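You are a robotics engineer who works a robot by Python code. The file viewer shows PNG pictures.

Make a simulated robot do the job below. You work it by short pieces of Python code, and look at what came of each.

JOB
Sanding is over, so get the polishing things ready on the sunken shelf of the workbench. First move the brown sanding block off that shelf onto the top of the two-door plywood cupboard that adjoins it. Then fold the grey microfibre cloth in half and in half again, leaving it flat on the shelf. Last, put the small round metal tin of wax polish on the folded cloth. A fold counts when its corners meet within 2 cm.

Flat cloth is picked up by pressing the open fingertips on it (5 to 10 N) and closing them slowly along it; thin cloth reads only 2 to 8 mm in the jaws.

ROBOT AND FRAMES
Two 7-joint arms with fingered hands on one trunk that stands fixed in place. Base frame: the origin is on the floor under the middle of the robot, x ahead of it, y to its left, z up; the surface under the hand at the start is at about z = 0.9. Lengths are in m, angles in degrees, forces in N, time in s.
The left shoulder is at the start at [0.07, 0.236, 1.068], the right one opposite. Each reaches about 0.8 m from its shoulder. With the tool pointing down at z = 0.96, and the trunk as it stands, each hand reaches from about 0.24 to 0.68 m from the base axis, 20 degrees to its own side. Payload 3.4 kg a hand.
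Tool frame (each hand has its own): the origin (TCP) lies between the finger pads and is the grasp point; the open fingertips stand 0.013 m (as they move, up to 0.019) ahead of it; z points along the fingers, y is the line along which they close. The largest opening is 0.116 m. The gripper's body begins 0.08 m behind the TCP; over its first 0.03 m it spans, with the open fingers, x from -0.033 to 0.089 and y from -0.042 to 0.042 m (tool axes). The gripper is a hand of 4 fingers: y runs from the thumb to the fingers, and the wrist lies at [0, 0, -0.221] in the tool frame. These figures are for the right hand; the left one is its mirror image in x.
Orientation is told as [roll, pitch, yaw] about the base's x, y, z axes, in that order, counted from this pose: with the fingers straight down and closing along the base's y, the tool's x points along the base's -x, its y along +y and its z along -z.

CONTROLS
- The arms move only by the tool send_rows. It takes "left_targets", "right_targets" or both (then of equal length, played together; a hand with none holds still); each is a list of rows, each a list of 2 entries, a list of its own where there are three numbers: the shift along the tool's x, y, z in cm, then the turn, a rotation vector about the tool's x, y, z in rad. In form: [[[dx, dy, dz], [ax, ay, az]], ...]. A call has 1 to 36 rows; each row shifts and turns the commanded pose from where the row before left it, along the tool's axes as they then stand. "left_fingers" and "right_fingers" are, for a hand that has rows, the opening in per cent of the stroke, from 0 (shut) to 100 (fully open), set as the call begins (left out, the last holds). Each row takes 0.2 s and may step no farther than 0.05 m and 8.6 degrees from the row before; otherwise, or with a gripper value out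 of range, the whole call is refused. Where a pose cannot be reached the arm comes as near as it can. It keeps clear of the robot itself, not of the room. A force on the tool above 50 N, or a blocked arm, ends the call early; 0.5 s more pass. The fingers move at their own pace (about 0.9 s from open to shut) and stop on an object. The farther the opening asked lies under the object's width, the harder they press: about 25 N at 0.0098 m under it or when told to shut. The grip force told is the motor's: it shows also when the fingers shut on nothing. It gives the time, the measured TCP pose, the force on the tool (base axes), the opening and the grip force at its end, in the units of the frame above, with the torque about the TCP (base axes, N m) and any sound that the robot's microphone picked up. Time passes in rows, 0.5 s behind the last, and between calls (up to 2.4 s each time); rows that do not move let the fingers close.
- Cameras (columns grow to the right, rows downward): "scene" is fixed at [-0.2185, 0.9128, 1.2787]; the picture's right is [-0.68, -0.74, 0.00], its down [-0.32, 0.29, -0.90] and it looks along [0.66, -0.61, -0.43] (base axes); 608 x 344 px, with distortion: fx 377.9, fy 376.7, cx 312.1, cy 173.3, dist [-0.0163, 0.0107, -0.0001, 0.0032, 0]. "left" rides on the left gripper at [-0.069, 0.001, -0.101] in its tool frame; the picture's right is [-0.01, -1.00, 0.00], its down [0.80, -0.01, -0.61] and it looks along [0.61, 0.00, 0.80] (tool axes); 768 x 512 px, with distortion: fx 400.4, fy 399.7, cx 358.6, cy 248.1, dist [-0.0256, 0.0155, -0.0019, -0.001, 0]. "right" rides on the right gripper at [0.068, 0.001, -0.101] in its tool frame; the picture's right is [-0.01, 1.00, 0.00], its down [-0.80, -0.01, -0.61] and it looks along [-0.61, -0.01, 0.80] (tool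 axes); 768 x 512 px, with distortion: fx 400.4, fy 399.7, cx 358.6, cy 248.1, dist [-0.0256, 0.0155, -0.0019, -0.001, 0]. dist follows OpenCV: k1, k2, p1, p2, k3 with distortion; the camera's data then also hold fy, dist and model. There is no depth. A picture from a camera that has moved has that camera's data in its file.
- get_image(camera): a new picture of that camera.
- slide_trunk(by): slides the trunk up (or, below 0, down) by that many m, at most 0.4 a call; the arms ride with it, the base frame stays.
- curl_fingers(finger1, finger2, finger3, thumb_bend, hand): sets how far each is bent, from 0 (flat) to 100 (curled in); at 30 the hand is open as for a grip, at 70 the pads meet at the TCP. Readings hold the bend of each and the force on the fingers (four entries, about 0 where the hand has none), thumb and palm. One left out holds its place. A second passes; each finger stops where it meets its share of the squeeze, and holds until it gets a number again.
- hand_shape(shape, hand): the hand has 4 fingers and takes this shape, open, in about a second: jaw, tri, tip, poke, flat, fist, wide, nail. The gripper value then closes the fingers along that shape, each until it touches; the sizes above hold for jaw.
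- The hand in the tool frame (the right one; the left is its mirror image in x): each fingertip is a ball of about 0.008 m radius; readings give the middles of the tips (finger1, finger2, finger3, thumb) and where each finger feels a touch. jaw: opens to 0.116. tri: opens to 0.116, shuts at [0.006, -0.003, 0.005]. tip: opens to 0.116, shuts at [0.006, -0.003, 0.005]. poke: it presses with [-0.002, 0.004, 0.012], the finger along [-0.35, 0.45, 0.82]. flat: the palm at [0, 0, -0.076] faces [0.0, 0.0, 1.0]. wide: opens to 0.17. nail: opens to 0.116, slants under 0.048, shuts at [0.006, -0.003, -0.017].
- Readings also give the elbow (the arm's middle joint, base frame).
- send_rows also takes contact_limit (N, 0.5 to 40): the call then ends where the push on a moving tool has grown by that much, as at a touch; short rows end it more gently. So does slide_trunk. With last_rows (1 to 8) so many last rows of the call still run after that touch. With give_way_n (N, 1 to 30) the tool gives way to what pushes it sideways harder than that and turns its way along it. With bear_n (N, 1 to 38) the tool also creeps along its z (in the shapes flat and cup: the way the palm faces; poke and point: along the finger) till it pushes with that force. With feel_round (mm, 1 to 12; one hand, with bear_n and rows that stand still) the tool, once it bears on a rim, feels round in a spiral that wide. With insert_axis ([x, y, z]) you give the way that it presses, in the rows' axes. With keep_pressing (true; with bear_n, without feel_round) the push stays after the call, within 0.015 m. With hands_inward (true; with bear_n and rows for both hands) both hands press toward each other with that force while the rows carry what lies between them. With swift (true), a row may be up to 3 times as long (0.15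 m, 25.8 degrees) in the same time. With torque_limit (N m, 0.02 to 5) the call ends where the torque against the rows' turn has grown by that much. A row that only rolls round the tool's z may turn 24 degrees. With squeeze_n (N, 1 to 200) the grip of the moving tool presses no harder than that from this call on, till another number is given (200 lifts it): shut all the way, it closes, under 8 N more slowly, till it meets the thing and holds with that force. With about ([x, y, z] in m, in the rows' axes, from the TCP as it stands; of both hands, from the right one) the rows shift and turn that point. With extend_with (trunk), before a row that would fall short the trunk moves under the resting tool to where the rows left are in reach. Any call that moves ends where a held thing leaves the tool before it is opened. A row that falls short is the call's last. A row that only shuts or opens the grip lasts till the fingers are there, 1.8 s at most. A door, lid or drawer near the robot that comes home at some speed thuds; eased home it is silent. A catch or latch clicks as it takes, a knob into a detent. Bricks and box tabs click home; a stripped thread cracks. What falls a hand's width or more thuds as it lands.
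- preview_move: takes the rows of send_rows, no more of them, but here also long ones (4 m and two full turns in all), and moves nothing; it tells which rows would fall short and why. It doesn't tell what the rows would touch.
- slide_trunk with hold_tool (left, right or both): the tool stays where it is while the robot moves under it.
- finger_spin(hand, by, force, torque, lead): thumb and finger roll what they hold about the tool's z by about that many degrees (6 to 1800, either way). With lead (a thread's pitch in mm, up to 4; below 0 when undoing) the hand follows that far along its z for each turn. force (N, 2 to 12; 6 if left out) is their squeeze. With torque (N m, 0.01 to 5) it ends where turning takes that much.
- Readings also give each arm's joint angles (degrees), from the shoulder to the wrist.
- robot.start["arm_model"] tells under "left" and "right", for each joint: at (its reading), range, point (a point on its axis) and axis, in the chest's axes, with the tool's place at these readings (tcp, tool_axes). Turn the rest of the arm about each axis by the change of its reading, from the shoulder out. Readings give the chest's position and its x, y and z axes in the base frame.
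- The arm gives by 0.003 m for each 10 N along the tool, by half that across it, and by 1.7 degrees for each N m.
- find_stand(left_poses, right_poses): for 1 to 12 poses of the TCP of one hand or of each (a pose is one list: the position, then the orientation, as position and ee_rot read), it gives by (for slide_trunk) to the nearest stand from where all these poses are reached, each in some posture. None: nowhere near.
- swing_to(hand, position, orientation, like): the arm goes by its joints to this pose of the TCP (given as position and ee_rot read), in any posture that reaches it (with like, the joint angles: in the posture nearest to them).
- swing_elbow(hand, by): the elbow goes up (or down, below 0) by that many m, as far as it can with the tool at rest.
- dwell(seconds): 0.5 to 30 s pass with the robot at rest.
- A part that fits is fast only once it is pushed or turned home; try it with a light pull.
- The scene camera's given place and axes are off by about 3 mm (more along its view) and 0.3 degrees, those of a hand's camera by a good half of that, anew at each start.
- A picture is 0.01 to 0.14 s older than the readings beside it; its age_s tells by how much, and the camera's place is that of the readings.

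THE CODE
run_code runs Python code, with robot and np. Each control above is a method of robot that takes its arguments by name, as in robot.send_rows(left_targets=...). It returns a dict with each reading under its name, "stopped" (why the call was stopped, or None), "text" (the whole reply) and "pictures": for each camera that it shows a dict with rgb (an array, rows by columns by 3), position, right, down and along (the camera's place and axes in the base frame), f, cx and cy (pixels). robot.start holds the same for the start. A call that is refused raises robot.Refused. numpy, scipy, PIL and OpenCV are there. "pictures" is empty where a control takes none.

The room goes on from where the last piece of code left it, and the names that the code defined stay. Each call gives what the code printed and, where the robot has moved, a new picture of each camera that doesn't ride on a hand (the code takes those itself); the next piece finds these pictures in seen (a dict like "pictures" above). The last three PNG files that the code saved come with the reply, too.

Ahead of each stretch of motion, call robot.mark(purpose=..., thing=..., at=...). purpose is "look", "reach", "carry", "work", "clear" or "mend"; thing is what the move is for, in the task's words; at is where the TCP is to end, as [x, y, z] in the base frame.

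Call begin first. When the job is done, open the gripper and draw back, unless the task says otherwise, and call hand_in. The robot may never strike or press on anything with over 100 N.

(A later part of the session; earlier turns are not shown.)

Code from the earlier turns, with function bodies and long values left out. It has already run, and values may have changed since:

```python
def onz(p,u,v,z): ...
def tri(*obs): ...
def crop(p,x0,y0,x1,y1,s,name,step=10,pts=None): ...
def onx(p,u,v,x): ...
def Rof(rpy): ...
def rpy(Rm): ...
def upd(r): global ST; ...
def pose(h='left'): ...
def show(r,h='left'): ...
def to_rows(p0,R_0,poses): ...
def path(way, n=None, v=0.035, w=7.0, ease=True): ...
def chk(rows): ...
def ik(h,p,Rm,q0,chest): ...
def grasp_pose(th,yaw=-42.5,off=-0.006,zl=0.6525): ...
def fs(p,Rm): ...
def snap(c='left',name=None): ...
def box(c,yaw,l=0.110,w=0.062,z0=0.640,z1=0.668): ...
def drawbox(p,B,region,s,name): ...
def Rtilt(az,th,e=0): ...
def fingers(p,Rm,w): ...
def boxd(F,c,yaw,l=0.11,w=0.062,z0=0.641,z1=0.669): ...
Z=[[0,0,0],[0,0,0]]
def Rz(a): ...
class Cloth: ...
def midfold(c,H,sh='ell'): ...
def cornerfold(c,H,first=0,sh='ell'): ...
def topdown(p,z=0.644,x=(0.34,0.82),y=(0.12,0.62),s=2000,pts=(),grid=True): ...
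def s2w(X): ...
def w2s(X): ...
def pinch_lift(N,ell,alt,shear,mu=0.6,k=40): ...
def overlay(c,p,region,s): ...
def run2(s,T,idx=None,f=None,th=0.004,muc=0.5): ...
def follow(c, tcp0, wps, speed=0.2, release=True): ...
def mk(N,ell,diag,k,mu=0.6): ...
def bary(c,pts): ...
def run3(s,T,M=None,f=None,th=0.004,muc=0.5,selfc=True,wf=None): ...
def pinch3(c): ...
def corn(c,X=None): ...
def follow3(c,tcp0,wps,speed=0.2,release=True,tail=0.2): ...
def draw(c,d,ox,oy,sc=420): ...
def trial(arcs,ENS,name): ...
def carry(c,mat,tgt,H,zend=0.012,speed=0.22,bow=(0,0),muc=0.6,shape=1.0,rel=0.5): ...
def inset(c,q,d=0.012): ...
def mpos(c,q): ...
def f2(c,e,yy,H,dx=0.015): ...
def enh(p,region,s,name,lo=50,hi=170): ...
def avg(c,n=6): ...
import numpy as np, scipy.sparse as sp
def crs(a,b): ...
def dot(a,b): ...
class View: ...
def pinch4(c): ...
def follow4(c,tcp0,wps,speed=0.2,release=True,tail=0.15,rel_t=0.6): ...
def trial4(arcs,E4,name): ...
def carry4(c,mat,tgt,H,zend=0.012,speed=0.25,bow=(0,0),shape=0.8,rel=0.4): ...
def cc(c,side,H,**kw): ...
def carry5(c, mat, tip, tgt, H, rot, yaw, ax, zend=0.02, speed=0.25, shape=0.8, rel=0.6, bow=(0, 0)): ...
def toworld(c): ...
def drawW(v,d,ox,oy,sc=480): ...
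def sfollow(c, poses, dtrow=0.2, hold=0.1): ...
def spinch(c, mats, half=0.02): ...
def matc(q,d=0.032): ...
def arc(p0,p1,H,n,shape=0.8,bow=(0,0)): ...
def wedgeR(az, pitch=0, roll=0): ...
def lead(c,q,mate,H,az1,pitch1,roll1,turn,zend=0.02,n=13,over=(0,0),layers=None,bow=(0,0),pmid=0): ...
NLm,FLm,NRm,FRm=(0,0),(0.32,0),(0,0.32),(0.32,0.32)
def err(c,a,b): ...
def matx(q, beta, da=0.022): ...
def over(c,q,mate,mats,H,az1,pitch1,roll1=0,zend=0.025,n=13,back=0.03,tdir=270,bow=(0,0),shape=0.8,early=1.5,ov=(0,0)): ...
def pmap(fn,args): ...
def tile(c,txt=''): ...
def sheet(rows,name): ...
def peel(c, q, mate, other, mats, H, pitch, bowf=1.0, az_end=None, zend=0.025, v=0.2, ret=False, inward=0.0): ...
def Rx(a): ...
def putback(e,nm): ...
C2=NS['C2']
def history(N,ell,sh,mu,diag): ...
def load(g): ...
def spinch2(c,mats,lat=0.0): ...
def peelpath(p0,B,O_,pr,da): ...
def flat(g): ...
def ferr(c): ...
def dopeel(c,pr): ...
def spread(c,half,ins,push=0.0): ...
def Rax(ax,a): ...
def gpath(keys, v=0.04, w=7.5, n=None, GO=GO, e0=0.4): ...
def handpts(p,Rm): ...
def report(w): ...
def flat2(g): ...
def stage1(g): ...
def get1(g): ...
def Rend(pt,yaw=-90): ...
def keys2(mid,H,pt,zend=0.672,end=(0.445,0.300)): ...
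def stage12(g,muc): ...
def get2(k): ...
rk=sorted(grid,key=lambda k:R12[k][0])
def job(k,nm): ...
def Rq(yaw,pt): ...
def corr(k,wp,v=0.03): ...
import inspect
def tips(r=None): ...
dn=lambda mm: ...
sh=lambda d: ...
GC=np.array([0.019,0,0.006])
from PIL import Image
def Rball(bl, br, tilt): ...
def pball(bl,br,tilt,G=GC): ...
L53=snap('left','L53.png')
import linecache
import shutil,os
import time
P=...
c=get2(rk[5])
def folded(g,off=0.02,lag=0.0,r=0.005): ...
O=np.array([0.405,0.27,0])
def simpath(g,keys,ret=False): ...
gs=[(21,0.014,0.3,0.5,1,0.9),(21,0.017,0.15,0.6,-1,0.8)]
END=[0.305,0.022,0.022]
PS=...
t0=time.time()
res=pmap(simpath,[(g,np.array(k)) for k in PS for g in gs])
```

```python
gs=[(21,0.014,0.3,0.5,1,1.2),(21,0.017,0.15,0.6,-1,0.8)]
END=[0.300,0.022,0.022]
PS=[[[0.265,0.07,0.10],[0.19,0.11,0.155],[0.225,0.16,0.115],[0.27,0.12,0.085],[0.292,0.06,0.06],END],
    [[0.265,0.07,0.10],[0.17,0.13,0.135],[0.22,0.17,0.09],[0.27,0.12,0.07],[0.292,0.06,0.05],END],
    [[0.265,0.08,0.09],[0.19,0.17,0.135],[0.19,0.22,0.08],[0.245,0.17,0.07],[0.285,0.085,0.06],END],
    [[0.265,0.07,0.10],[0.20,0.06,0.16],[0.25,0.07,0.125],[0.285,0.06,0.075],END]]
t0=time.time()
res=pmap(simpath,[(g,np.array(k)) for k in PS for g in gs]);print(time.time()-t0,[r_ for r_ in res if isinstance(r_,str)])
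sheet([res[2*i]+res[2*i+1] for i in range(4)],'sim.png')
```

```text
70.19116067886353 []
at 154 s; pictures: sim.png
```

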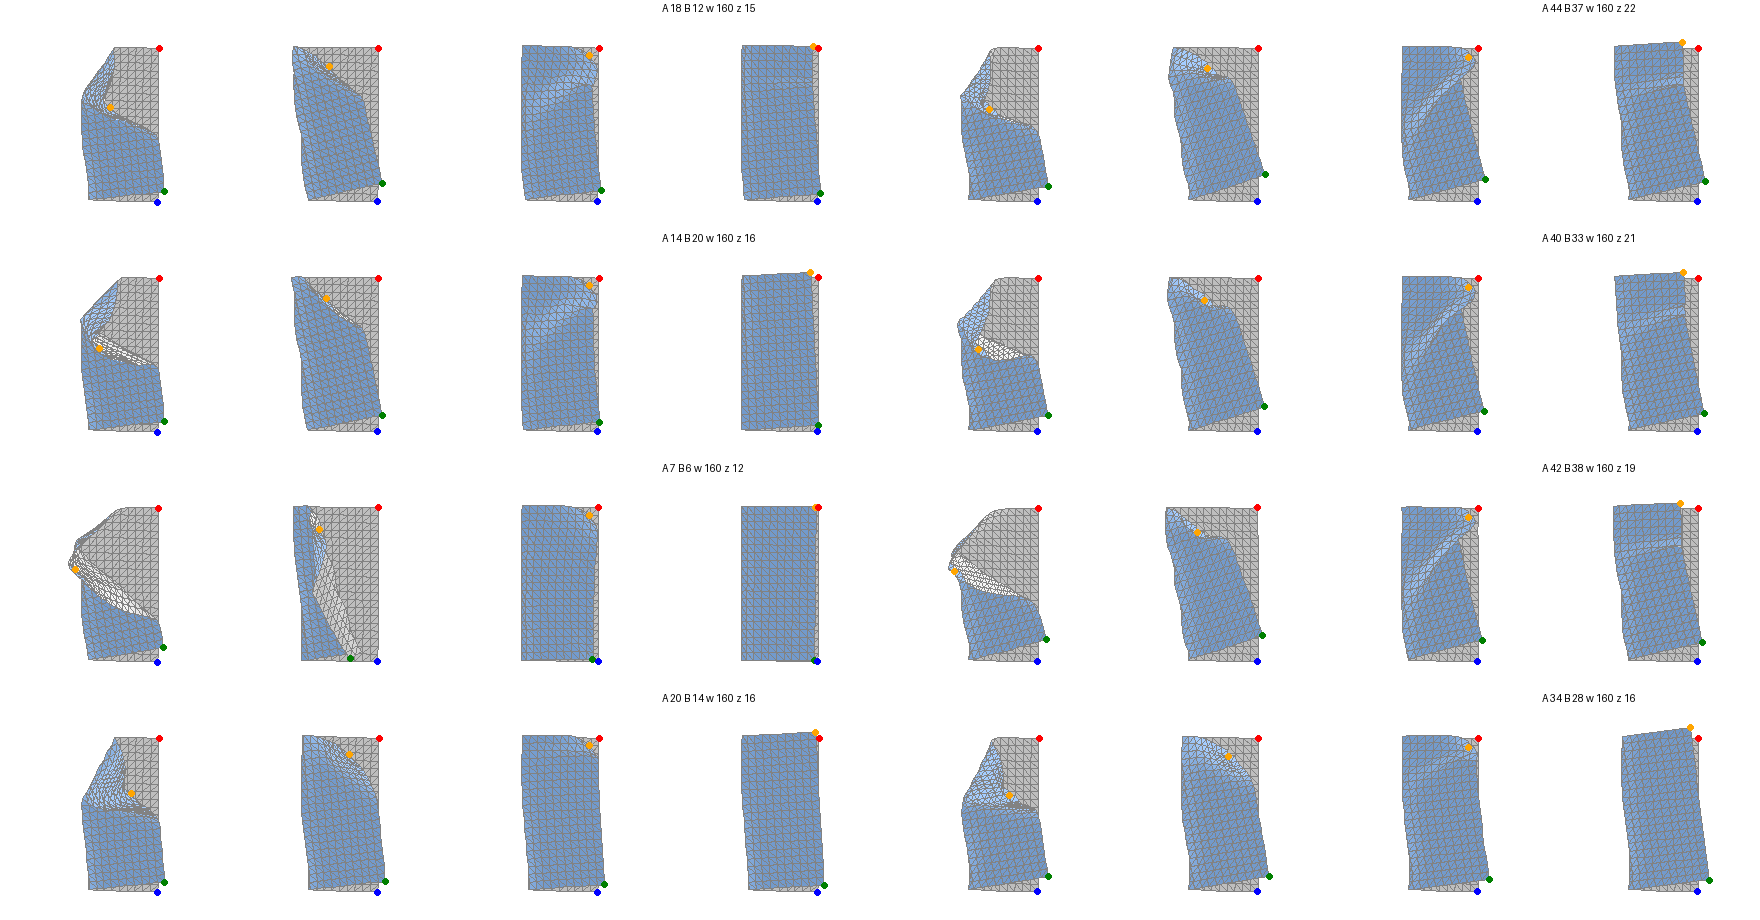

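```python
NRr=np.array([0.4175,0.278,0.642]);a_=np.radians(-10);E=np.array([[np.cos(a_),np.sin(a_),0],[-np.sin(a_),np.cos(a_),0],[0,0,1]])
cw=lambda k:NRr+np.array(k)@E
p,Rm=pose();g0=p+Rm@GC;print((g0-NRr)@E.T)
Q=Rof([0,-38,40])
w=gpath([(g0,Rm),(cw([0.265,0.07,0.10]),Rof([0,-42,41])),(cw([0.195,0.105,0.158]),Q)],n=11,GO=GC)
rows=to_rows(p,Rm,w);print(chk(rows),w[-1][0])
pv=robot.preview_move(left_targets=rows)['text'];print(pv[:60])
robot.mark(purpose='mend',thing='grey microfibre cloth (peel the far end up to undo the pleat)',at=[float(x) for x in w[-1][0].round(3)])
r=robot.send_rows(left_targets=rows)
show(r);print(tips().round(4),r['left_fingertips'])
L54=snap('left','L54.png')
S54=snap('scene','S54.png');crop(S54,200,150,380,270,5,'S54c.png')
topdown(S54,0.646,(0.36,0.80),(0.18,0.48),2200).save('td2.png')
Image.fromarray(L54['rgb']).save('L54.png')
```

```text
[0.3175 0.0487 0.0485]
(11, np.float64(1.876880786604131), np.float64(0.8022264105925423)) [0.6364 0.3548 0.8164]
every row is in reach
left fingertips at the last pose, as n
stopped: None t 156.8
   position [0.6363, 0.3529, 0.8146]
   ee_rot [-0.1, -38.3, 40.2]
   contact_force [0.4, 0.4, 0.9]
   gripper_width 0.0
   grasp_force 15.5
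   finger forces [0.0, 0.0, 0.0, 0.0, 0.1, 0.1]
   joint angles [120.9, 44.4, -115.1, 82.1, -105.3, 80.1, -13.8]
   elbow [0.2609, 0.4103, 0.9768]
   chest [0.0023, 0.0003, 0.8766]
  > left joints allow a turn about the tool's z of: [160.0, -190.0]
[[0.6407 0.3722 0.8241]
 [0.6205 0.353  0.7986]
 [0.6324 0.3404 0.7978]
 [0.6475 0.3648 0.8247]] [[-0.0183, 0.0119, 0.0023], [0.0193, 0.0103, 0.0051], [0.0191, -0.007, 0.0063], [-0.019, 0.0019, 0.0021]]
at 157 s; pictures: scene, S54c.png, td2.png, L54.png
```

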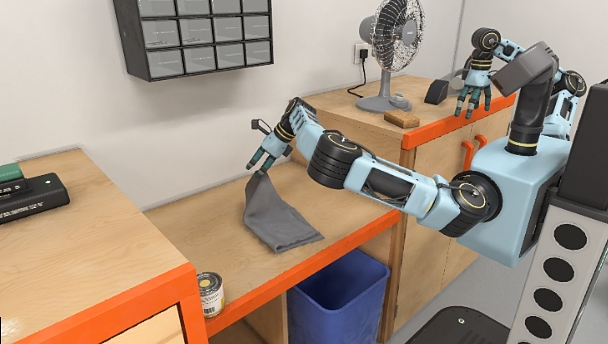

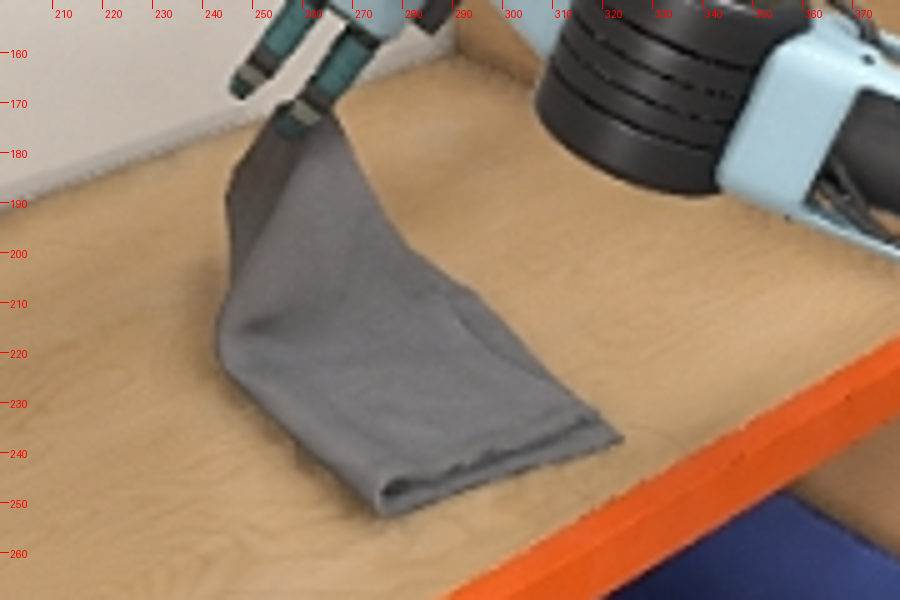

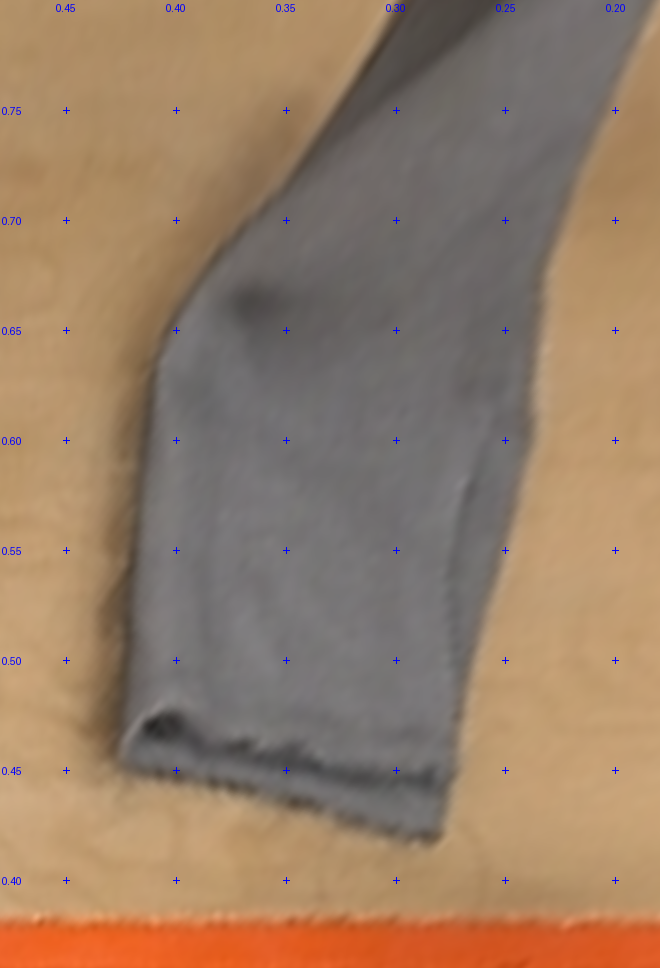

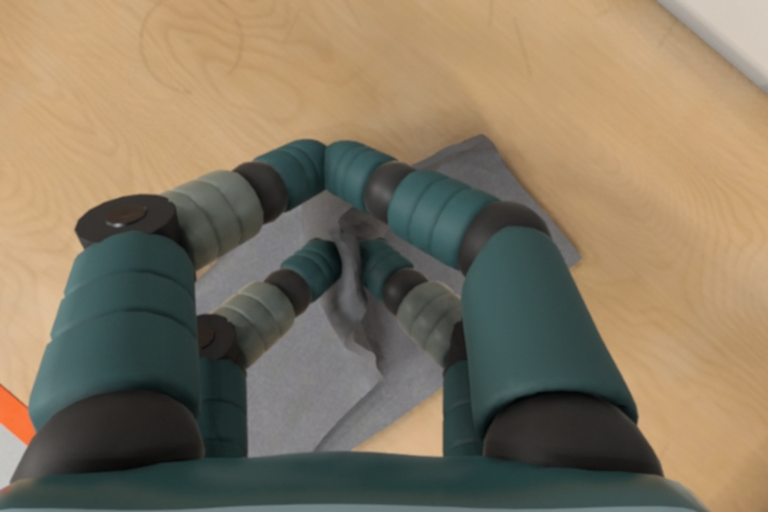

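```python
enh(L54,(390,115,600,280),5,'c1.png',lo=50,hi=170)
topdown(L54,0.644,(0.58,0.80),(0.18,0.44),3800).save('td1.png')
for uv in[(580,260),(484,135),(492,146),(415,165)]:print(uv,onz(L54,*uv,0.643).round(3),onz(L54,*uv,0.66).round(3))
```

```text
(580, 260) [0.733 0.221 0.643] [0.727 0.229 0.66 ]
(484, 135) [0.758 0.335 0.643] [0.75  0.336 0.66 ]
(492, 146) [0.755 0.326 0.643] [0.748 0.327 0.66 ]
(415, 165) [0.707 0.36  0.643] [0.703 0.359 0.66 ]
at 157 s; pictures: c1.png, td1.png
```

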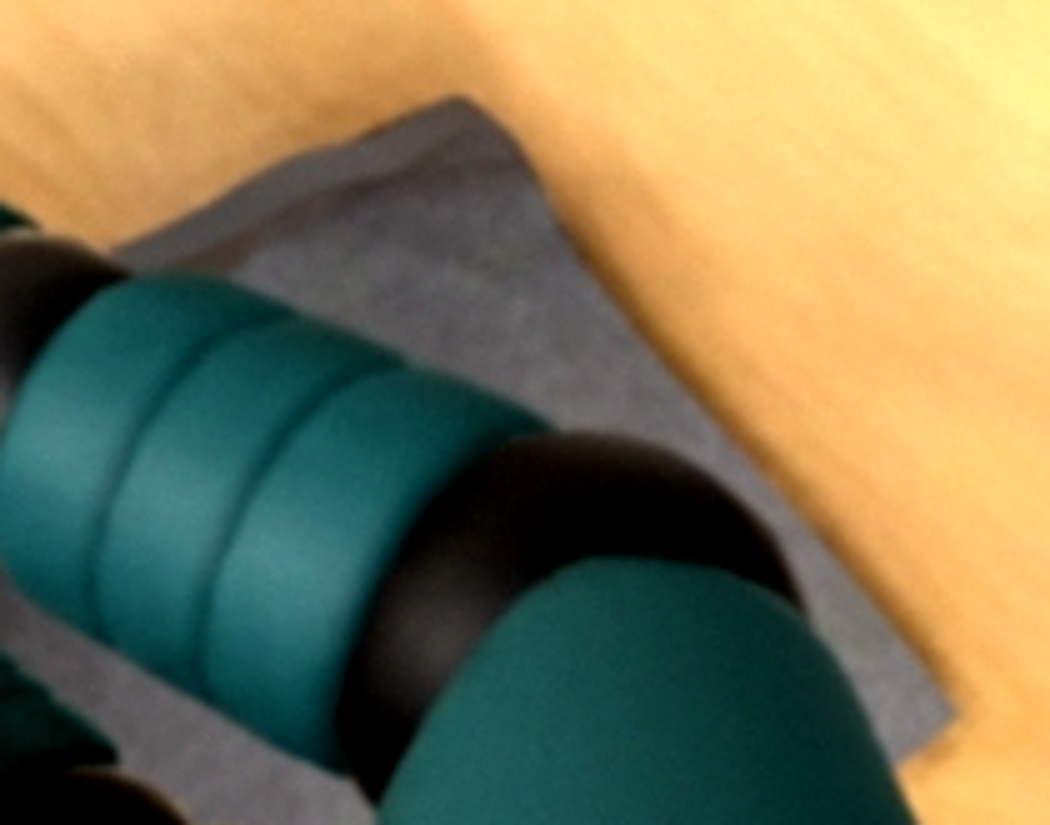

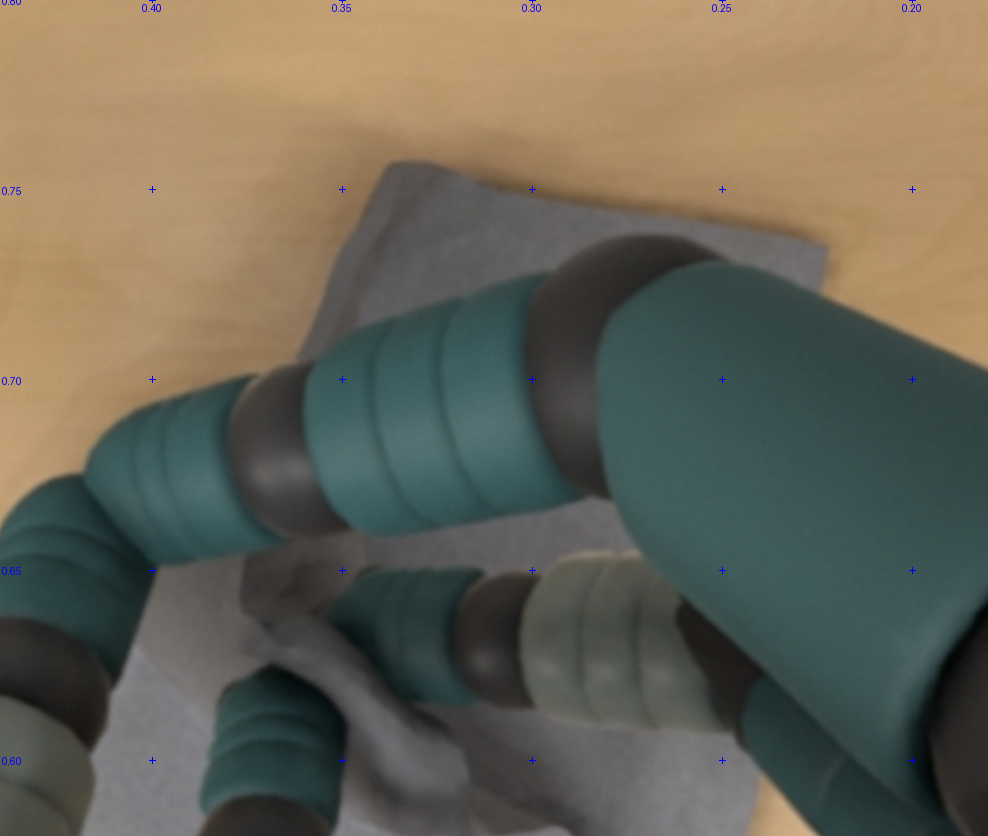

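```python
p,Rm=pose();g0=p+Rm@GC;print((g0-NRr)@E.T)
Q=Rof([0,-43,38])
w=gpath([(g0,Rm),(cw([0.215,0.15,0.130]),Rm),(cw([0.245,0.155,0.108]),Rof([0,-40,39])),(cw([0.277,0.10,0.102]),Rof([0,-42,38])),(cw([0.298,0.058,0.075]),Q)],n=15,GO=GC)
rows=to_rows(p,Rm,w);print(chk(rows),w[-1][0])
pv=robot.preview_move(left_targets=rows)['text'];print(pv[:60])
robot.mark(purpose='work',thing='grey microfibre cloth (first fold: top far corner onto its mate)',at=[float(x) for x in w[-1][0].round(3)])
r=robot.send_rows(left_targets=rows)
show(r);print(tips().round(4),r['left_fingertips'])
L55=snap('left','L55.png')
S55=snap('scene','S55.png');crop(S55,200,150,380,270,5,'S55c.png')
topdown(S55,0.646,(0.36,0.80),(0.18,0.48),2200).save('td2.png')
Image.fromarray(L55['rgb']).save('L55.png')
```

```text
[0.1953 0.1032 0.1561]
(15, np.float64(1.8387738360498183), np.float64(0.8942810965170327)) [0.7288 0.2894 0.7343]
every row is in reach
left fingertips at the last pose, as n
stopped: None t 160.6
   position [0.7266, 0.2909, 0.7359]
   ee_rot [0.2, -42.7, 38.0]
   contact_force [0.9, -0.4, -0.1]
   gripper_width 0.0
   grasp_force 15.9
   finger forces [0.0, 0.0, 0.1, 0.0, 0.0, 0.1]
   joint angles [104.4, 22.9, -114.9, 55.6, -110.1, 68.2, -12.5]
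   elbow [0.3277, 0.3182, 0.9289]
   chest [0.0026, -0.0, 0.8766]
  > left joints allow a turn about the tool's z of: [160.0, -190.0]
[[0.7311 0.3095 0.7467]
 [0.7118 0.2924 0.7191]
 [0.7232 0.2794 0.7183]
 [0.7375 0.3019 0.7472]] [[-0.0183, 0.0119, 0.0023], [0.0193, 0.0103, 0.0051], [0.0191, -0.007, 0.0063], [-0.019, 0.0019, 0.0021]]
at 161 s; pictures: scene, S55c.png, td2.png, L55.png
```

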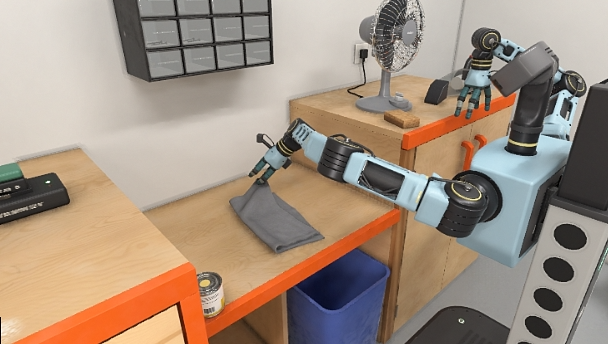

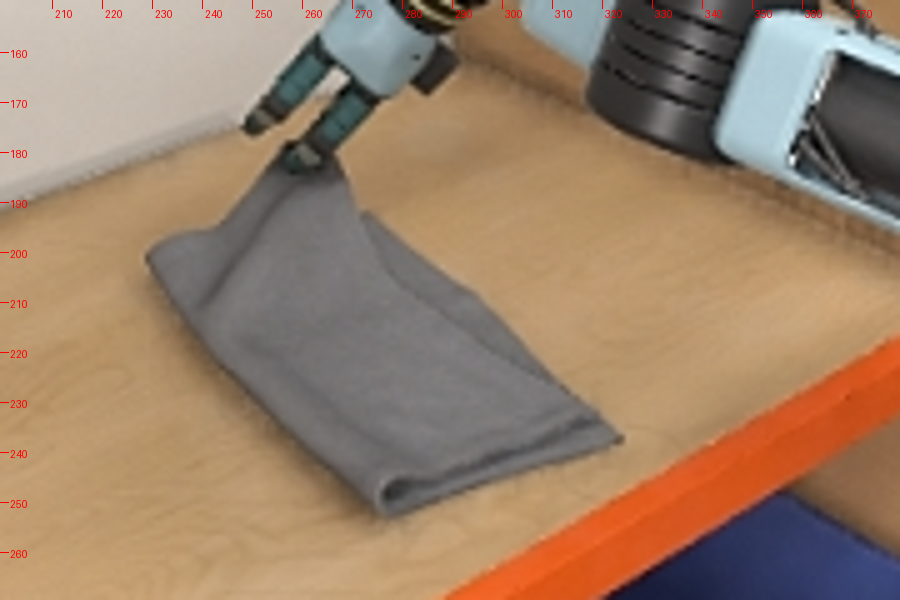

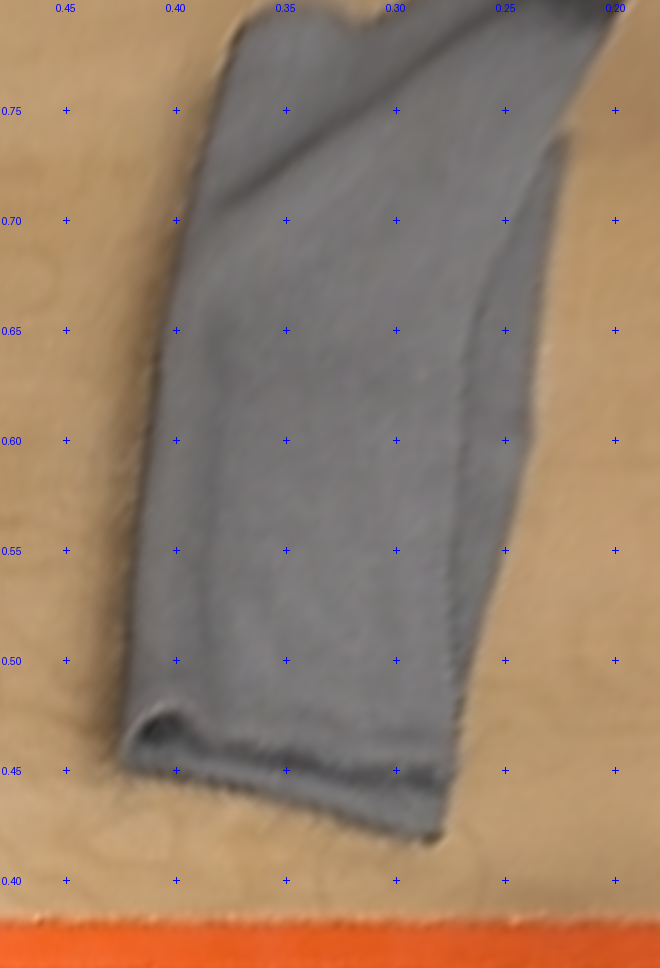

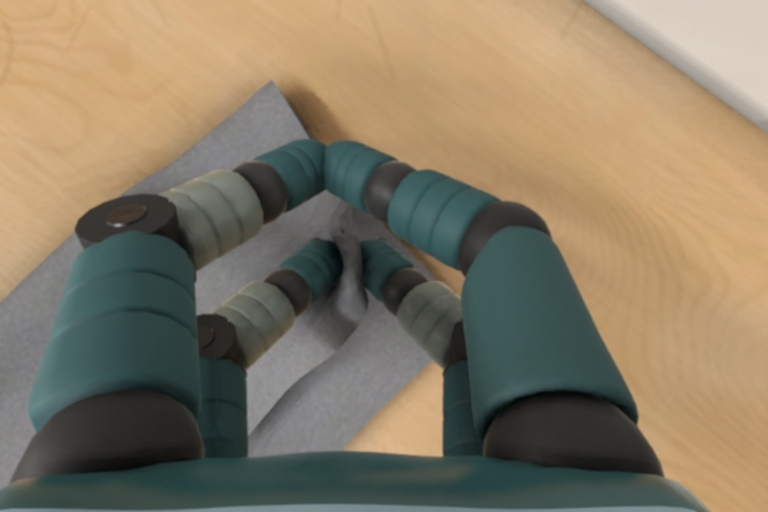

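```python
p,Rm=pose();g0=p+Rm@GC;print((g0-NRr)@E.T)
Q=Rof([0,-43,36])
w=gpath([(g0,Rm),(cw([0.308,0.03,0.06]),Q),(cw([0.311,0.012,0.038]),Q)],n=7,GO=GC)
rows=to_rows(p,Rm,w);print(chk(rows),w[-1][0])
pv=robot.preview_move(left_targets=rows)['text'];print(pv[:60])
r=robot.send_rows(left_targets=rows)
show(r);print(tips().round(4),r['left_fingertips'])
L56=snap('left','L56.png')
S56=snap('scene','S56.png');crop(S56,200,150,380,270,5,'S56c.png')
topdown(S56,0.646,(0.36,0.82),(0.16,0.46),2200).save('td2.png')
topdown(L56,0.646,(0.58,0.80),(0.16,0.42),3600,pts=[t for t in tips()]).save('td1.png')
```

```text
[0.2955 0.059  0.0766]
(7, np.float64(1.0738626461295757), np.float64(0.6378373071409253)) [0.7338 0.2416 0.6973]
every row is in reach
left fingertips at the last pose, as n
stopped: None t 162.6
   position [0.7355, 0.242, 0.6972]
   ee_rot [-0.6, -43.3, 36.5]
   contact_force [-1.3, 0.0, -1.1]
   gripper_width 0.0
   grasp_force 15.9
   finger forces [0.1, 0.0, 0.0, 0.0, 0.0, 0.0]
   joint angles [99.3, 15.6, -115.1, 50.7, -112.0, 65.7, -8.8]
   elbow [0.3386, 0.2831, 0.9056]
   chest [0.0026, -0.0001, 0.8766]
  > left joints allow a turn about the tool's z of: [160.0, -190.0]
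[[0.7405 0.2605 0.708 ]
 [0.721  0.244  0.6802]
 [0.732  0.2306 0.6796]
 [0.7467 0.2526 0.7087]] [[-0.0183, 0.0119, 0.0023], [0.0193, 0.0103, 0.0051], [0.0191, -0.007, 0.0063], [-0.019, 0.0019, 0.0021]]
at 163 s; pictures: scene, S56c.png, td2.png, td1.png
```

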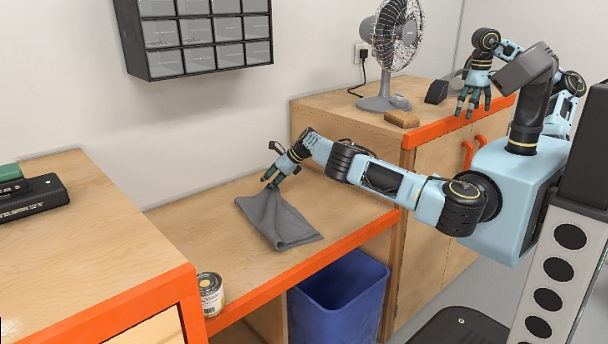

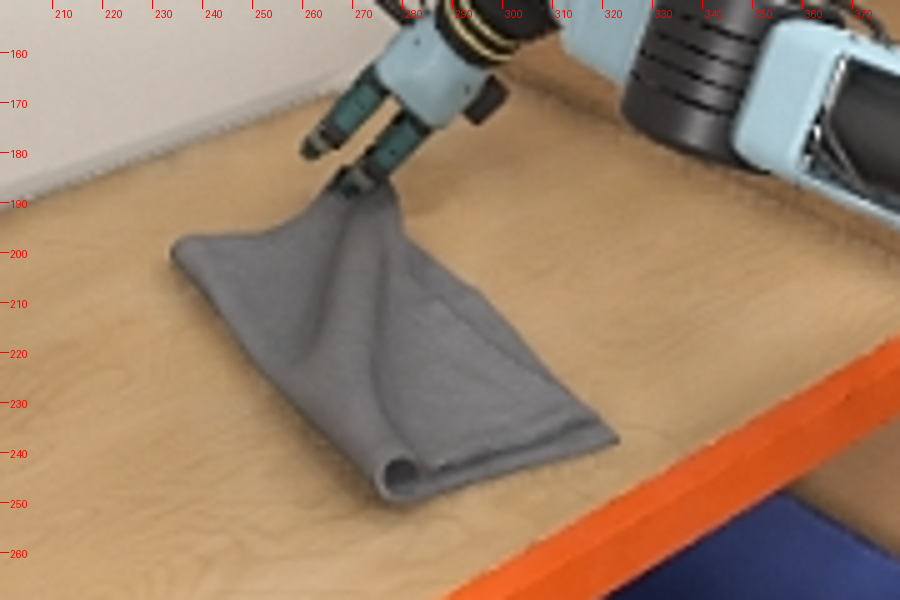

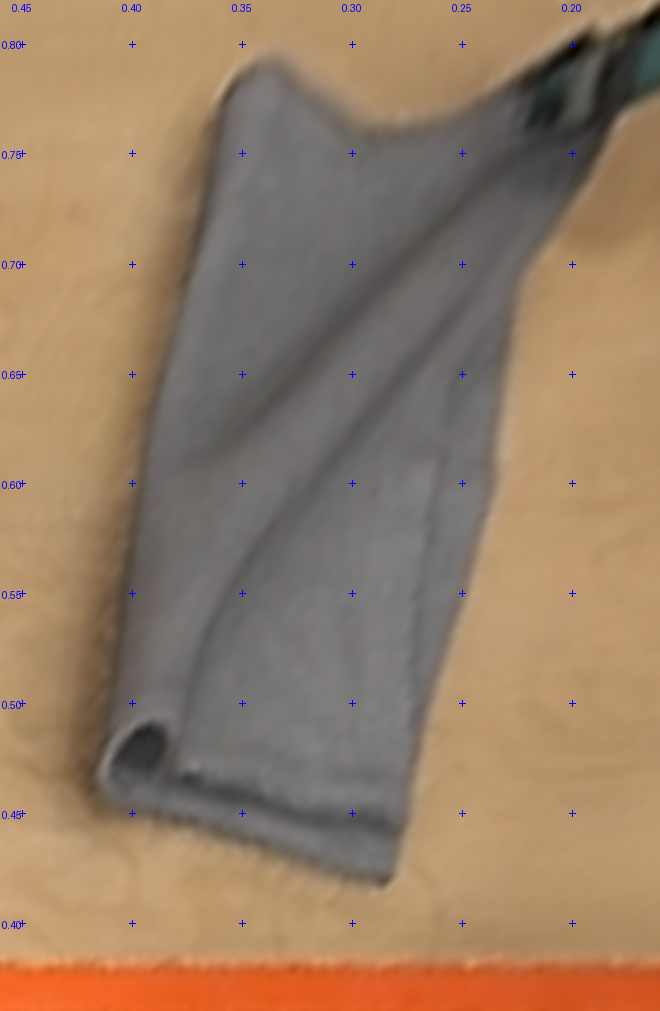

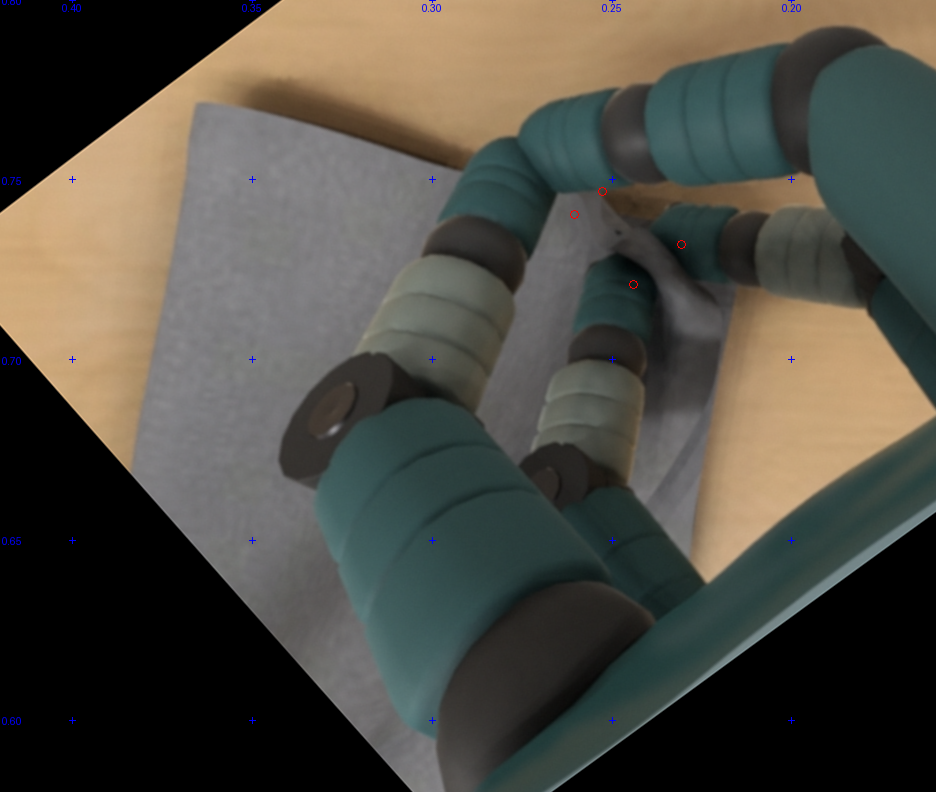

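```python
Image.fromarray(L56['rgb']).save('L56.png')
crop(L56,200,20,480,400,3,'c1.png',step=20)
crop(S56,228,180,290,220,16,'c2.png',step=5)
```

```text
at 163 s; pictures: L56.png, c1.png, c2.png
```

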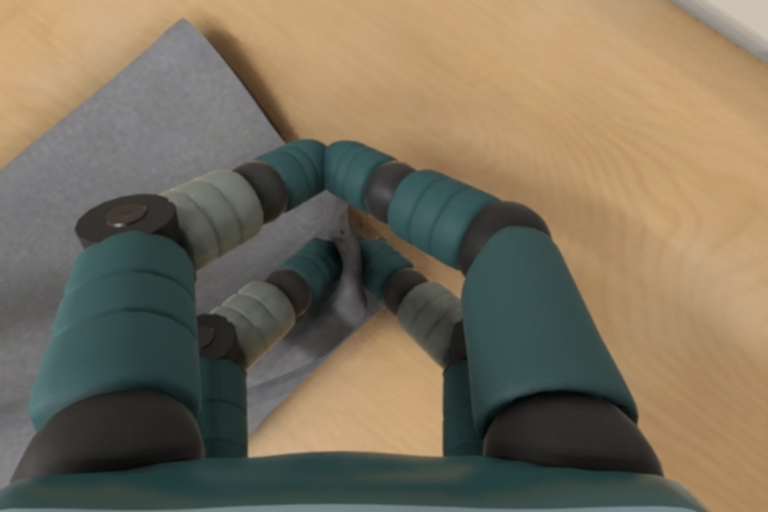

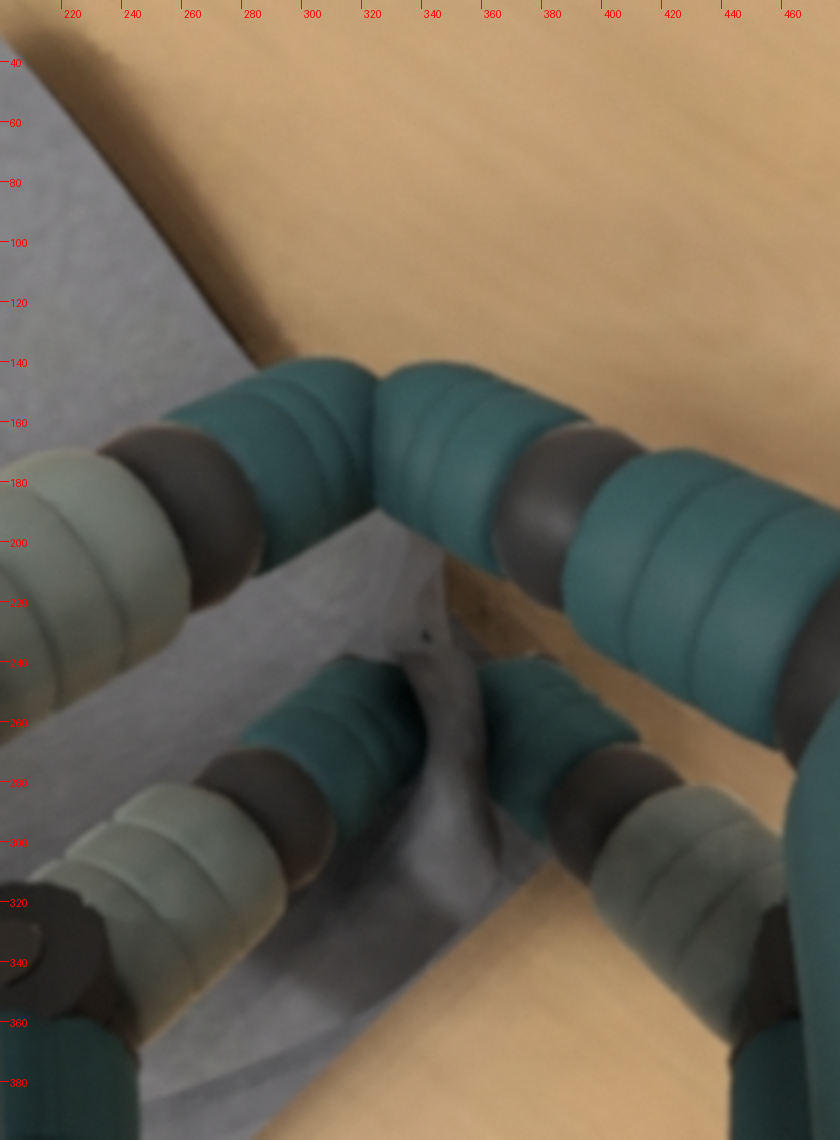

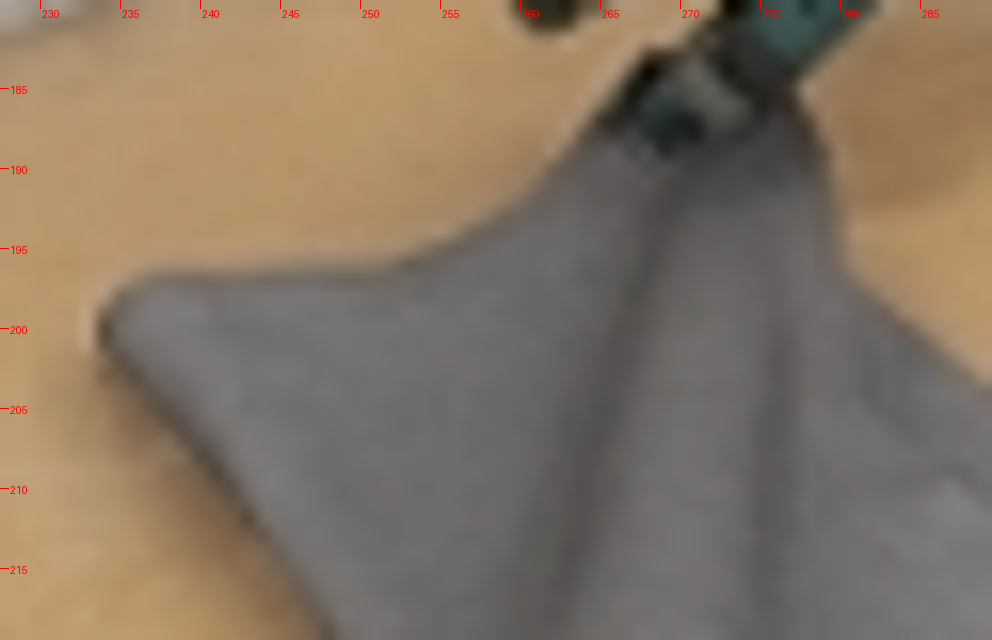

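```python
print(tri((L56,183,19),(S56,234.3,198.5)),onz(L56,385,305,0.643),onz(L56,295,397,0.643),onz(L56,352,228,0.643))
p,Rm=pose();g0=p+Rm@GC
Q=Rof([0,-41,35])
w=gpath([(g0,Rm),(np.array([0.712,0.2405,0.6635]),Q)],n=4,GO=GC)
r=robot.send_rows(left_targets=to_rows(p,Rm,w));upd(r)
p,Rm=pose()
robot.mark(purpose='clear',thing='grey microfibre cloth (let go of the top far corner)',at=[0.685,0.245,0.745])
w=path([(p,Rm),(p+[-0.003,0,0.012],Rm),(p+[-0.035,0.0,0.062],Rof([0,-36,25]))],n=6)
r=robot.send_rows(left_targets=[Z,Z]+to_rows(p,Rm,w),left_fingers=45)
show(r);print(tips().round(4))
L57=snap('left','L57.png')
S57=snap('scene','S57.png');crop(S57,200,150,380,270,5,'S57c.png')
topdown(S57,0.646,(0.36,0.82),(0.16,0.46),2200).save('td2.png')
topdown(L57,0.646,(0.58,0.80),(0.16,0.42),3600).save('td1.png')
```

```text
(array([0.769 , 0.3578, 0.6564]), [0.0016, 0.0016]) [0.7212 0.2145 0.643 ] [0.6676 0.2223 0.643 ] [0.7397 0.2459 0.643 ]
stopped: None t 166.8
   position [0.6848, 0.2462, 0.7416]
   ee_rot [0.2, -35.8, 24.7]
   contact_force [-0.1, -0.2, -1.1]
   gripper_width 0.0522
   grasp_force 0.0
   finger forces [0.0, 0.0, 0.1, 0.0, 0.1, 0.0]
   joint angles [109.6, 30.6, -113.3, 72.4, -103.9, 68.5, -19.4]
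   elbow [0.3092, 0.3535, 0.9495]
   chest [0.002, -0.0003, 0.8765]
  > left joints allow a turn about the tool's z of: [150.0, -190.0]
[[0.6869 0.2852 0.749 ]
 [0.6597 0.2715 0.7269]
 [0.6879 0.21   0.7263]
 [0.7151 0.2225 0.749 ]]
at 167 s; pictures: scene, S57c.png, td2.png, td1.png
```

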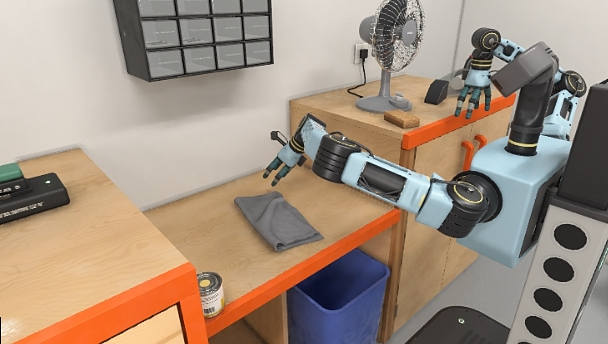

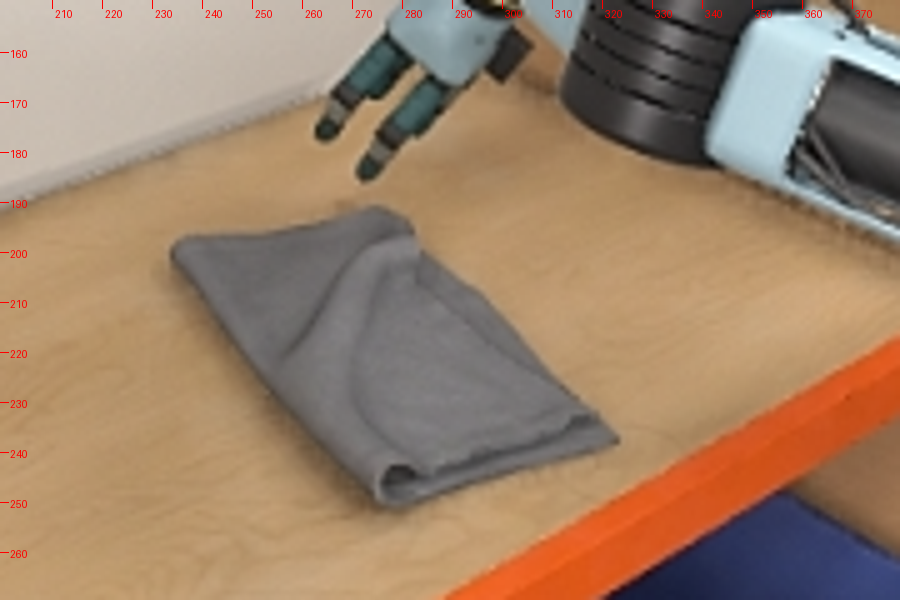

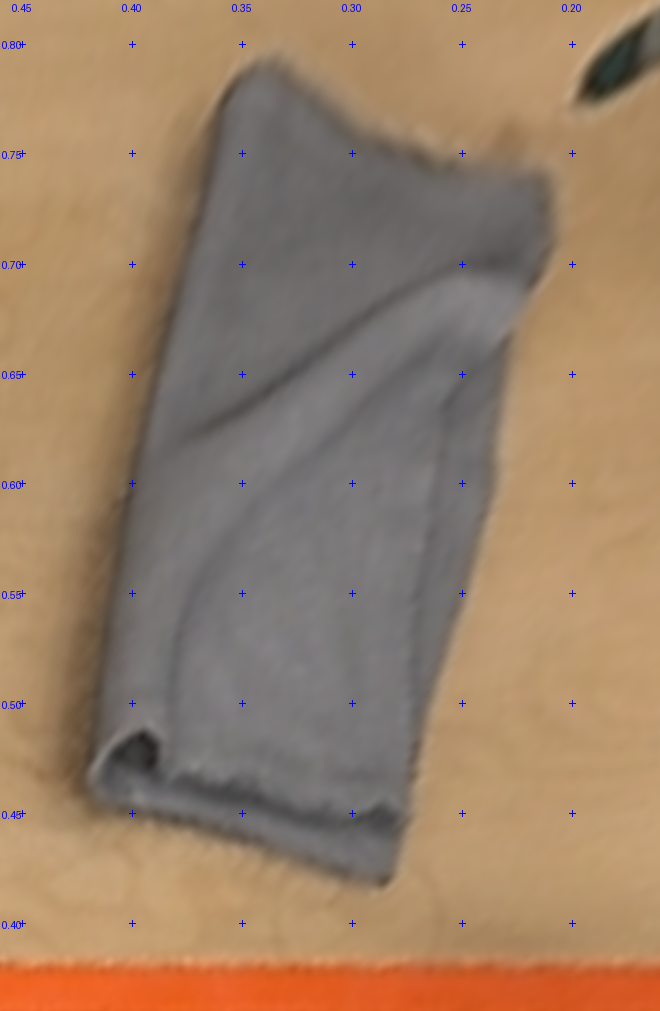

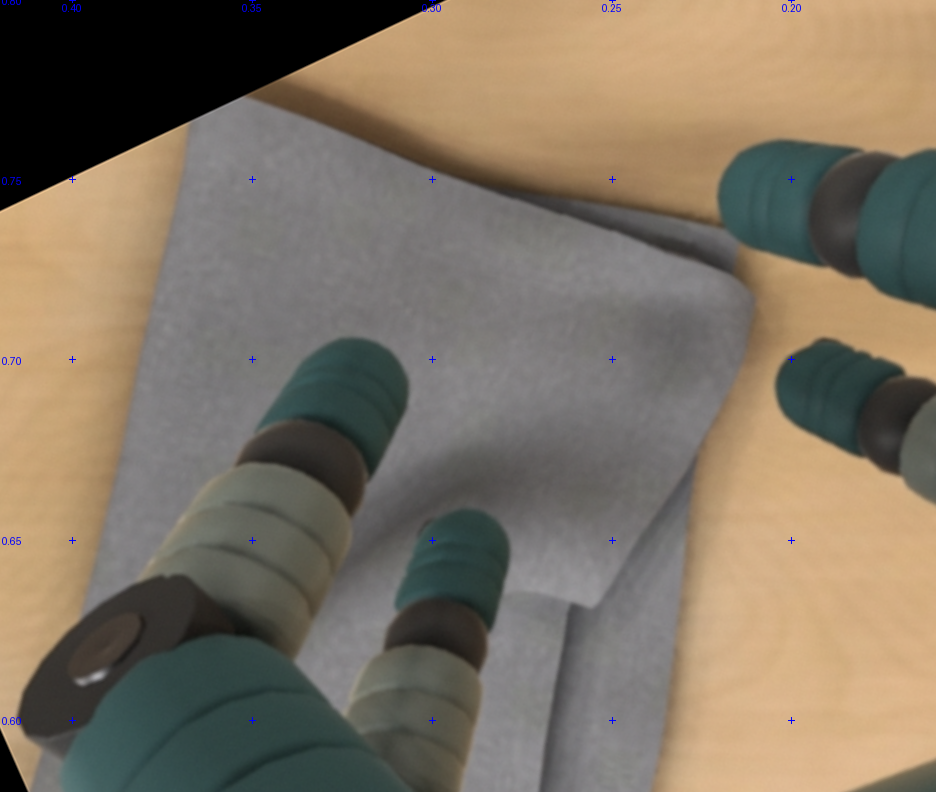

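```python
Image.fromarray(L57['rgb']).save('L57.png')
enh(L57,(330,130,480,300),6,'c1.png',lo=50,hi=170)
crop(S57,258,182,300,215,22,'c2.png',step=5)
```

```text
at 167 s; pictures: L57.png, c1.png, c2.png
```

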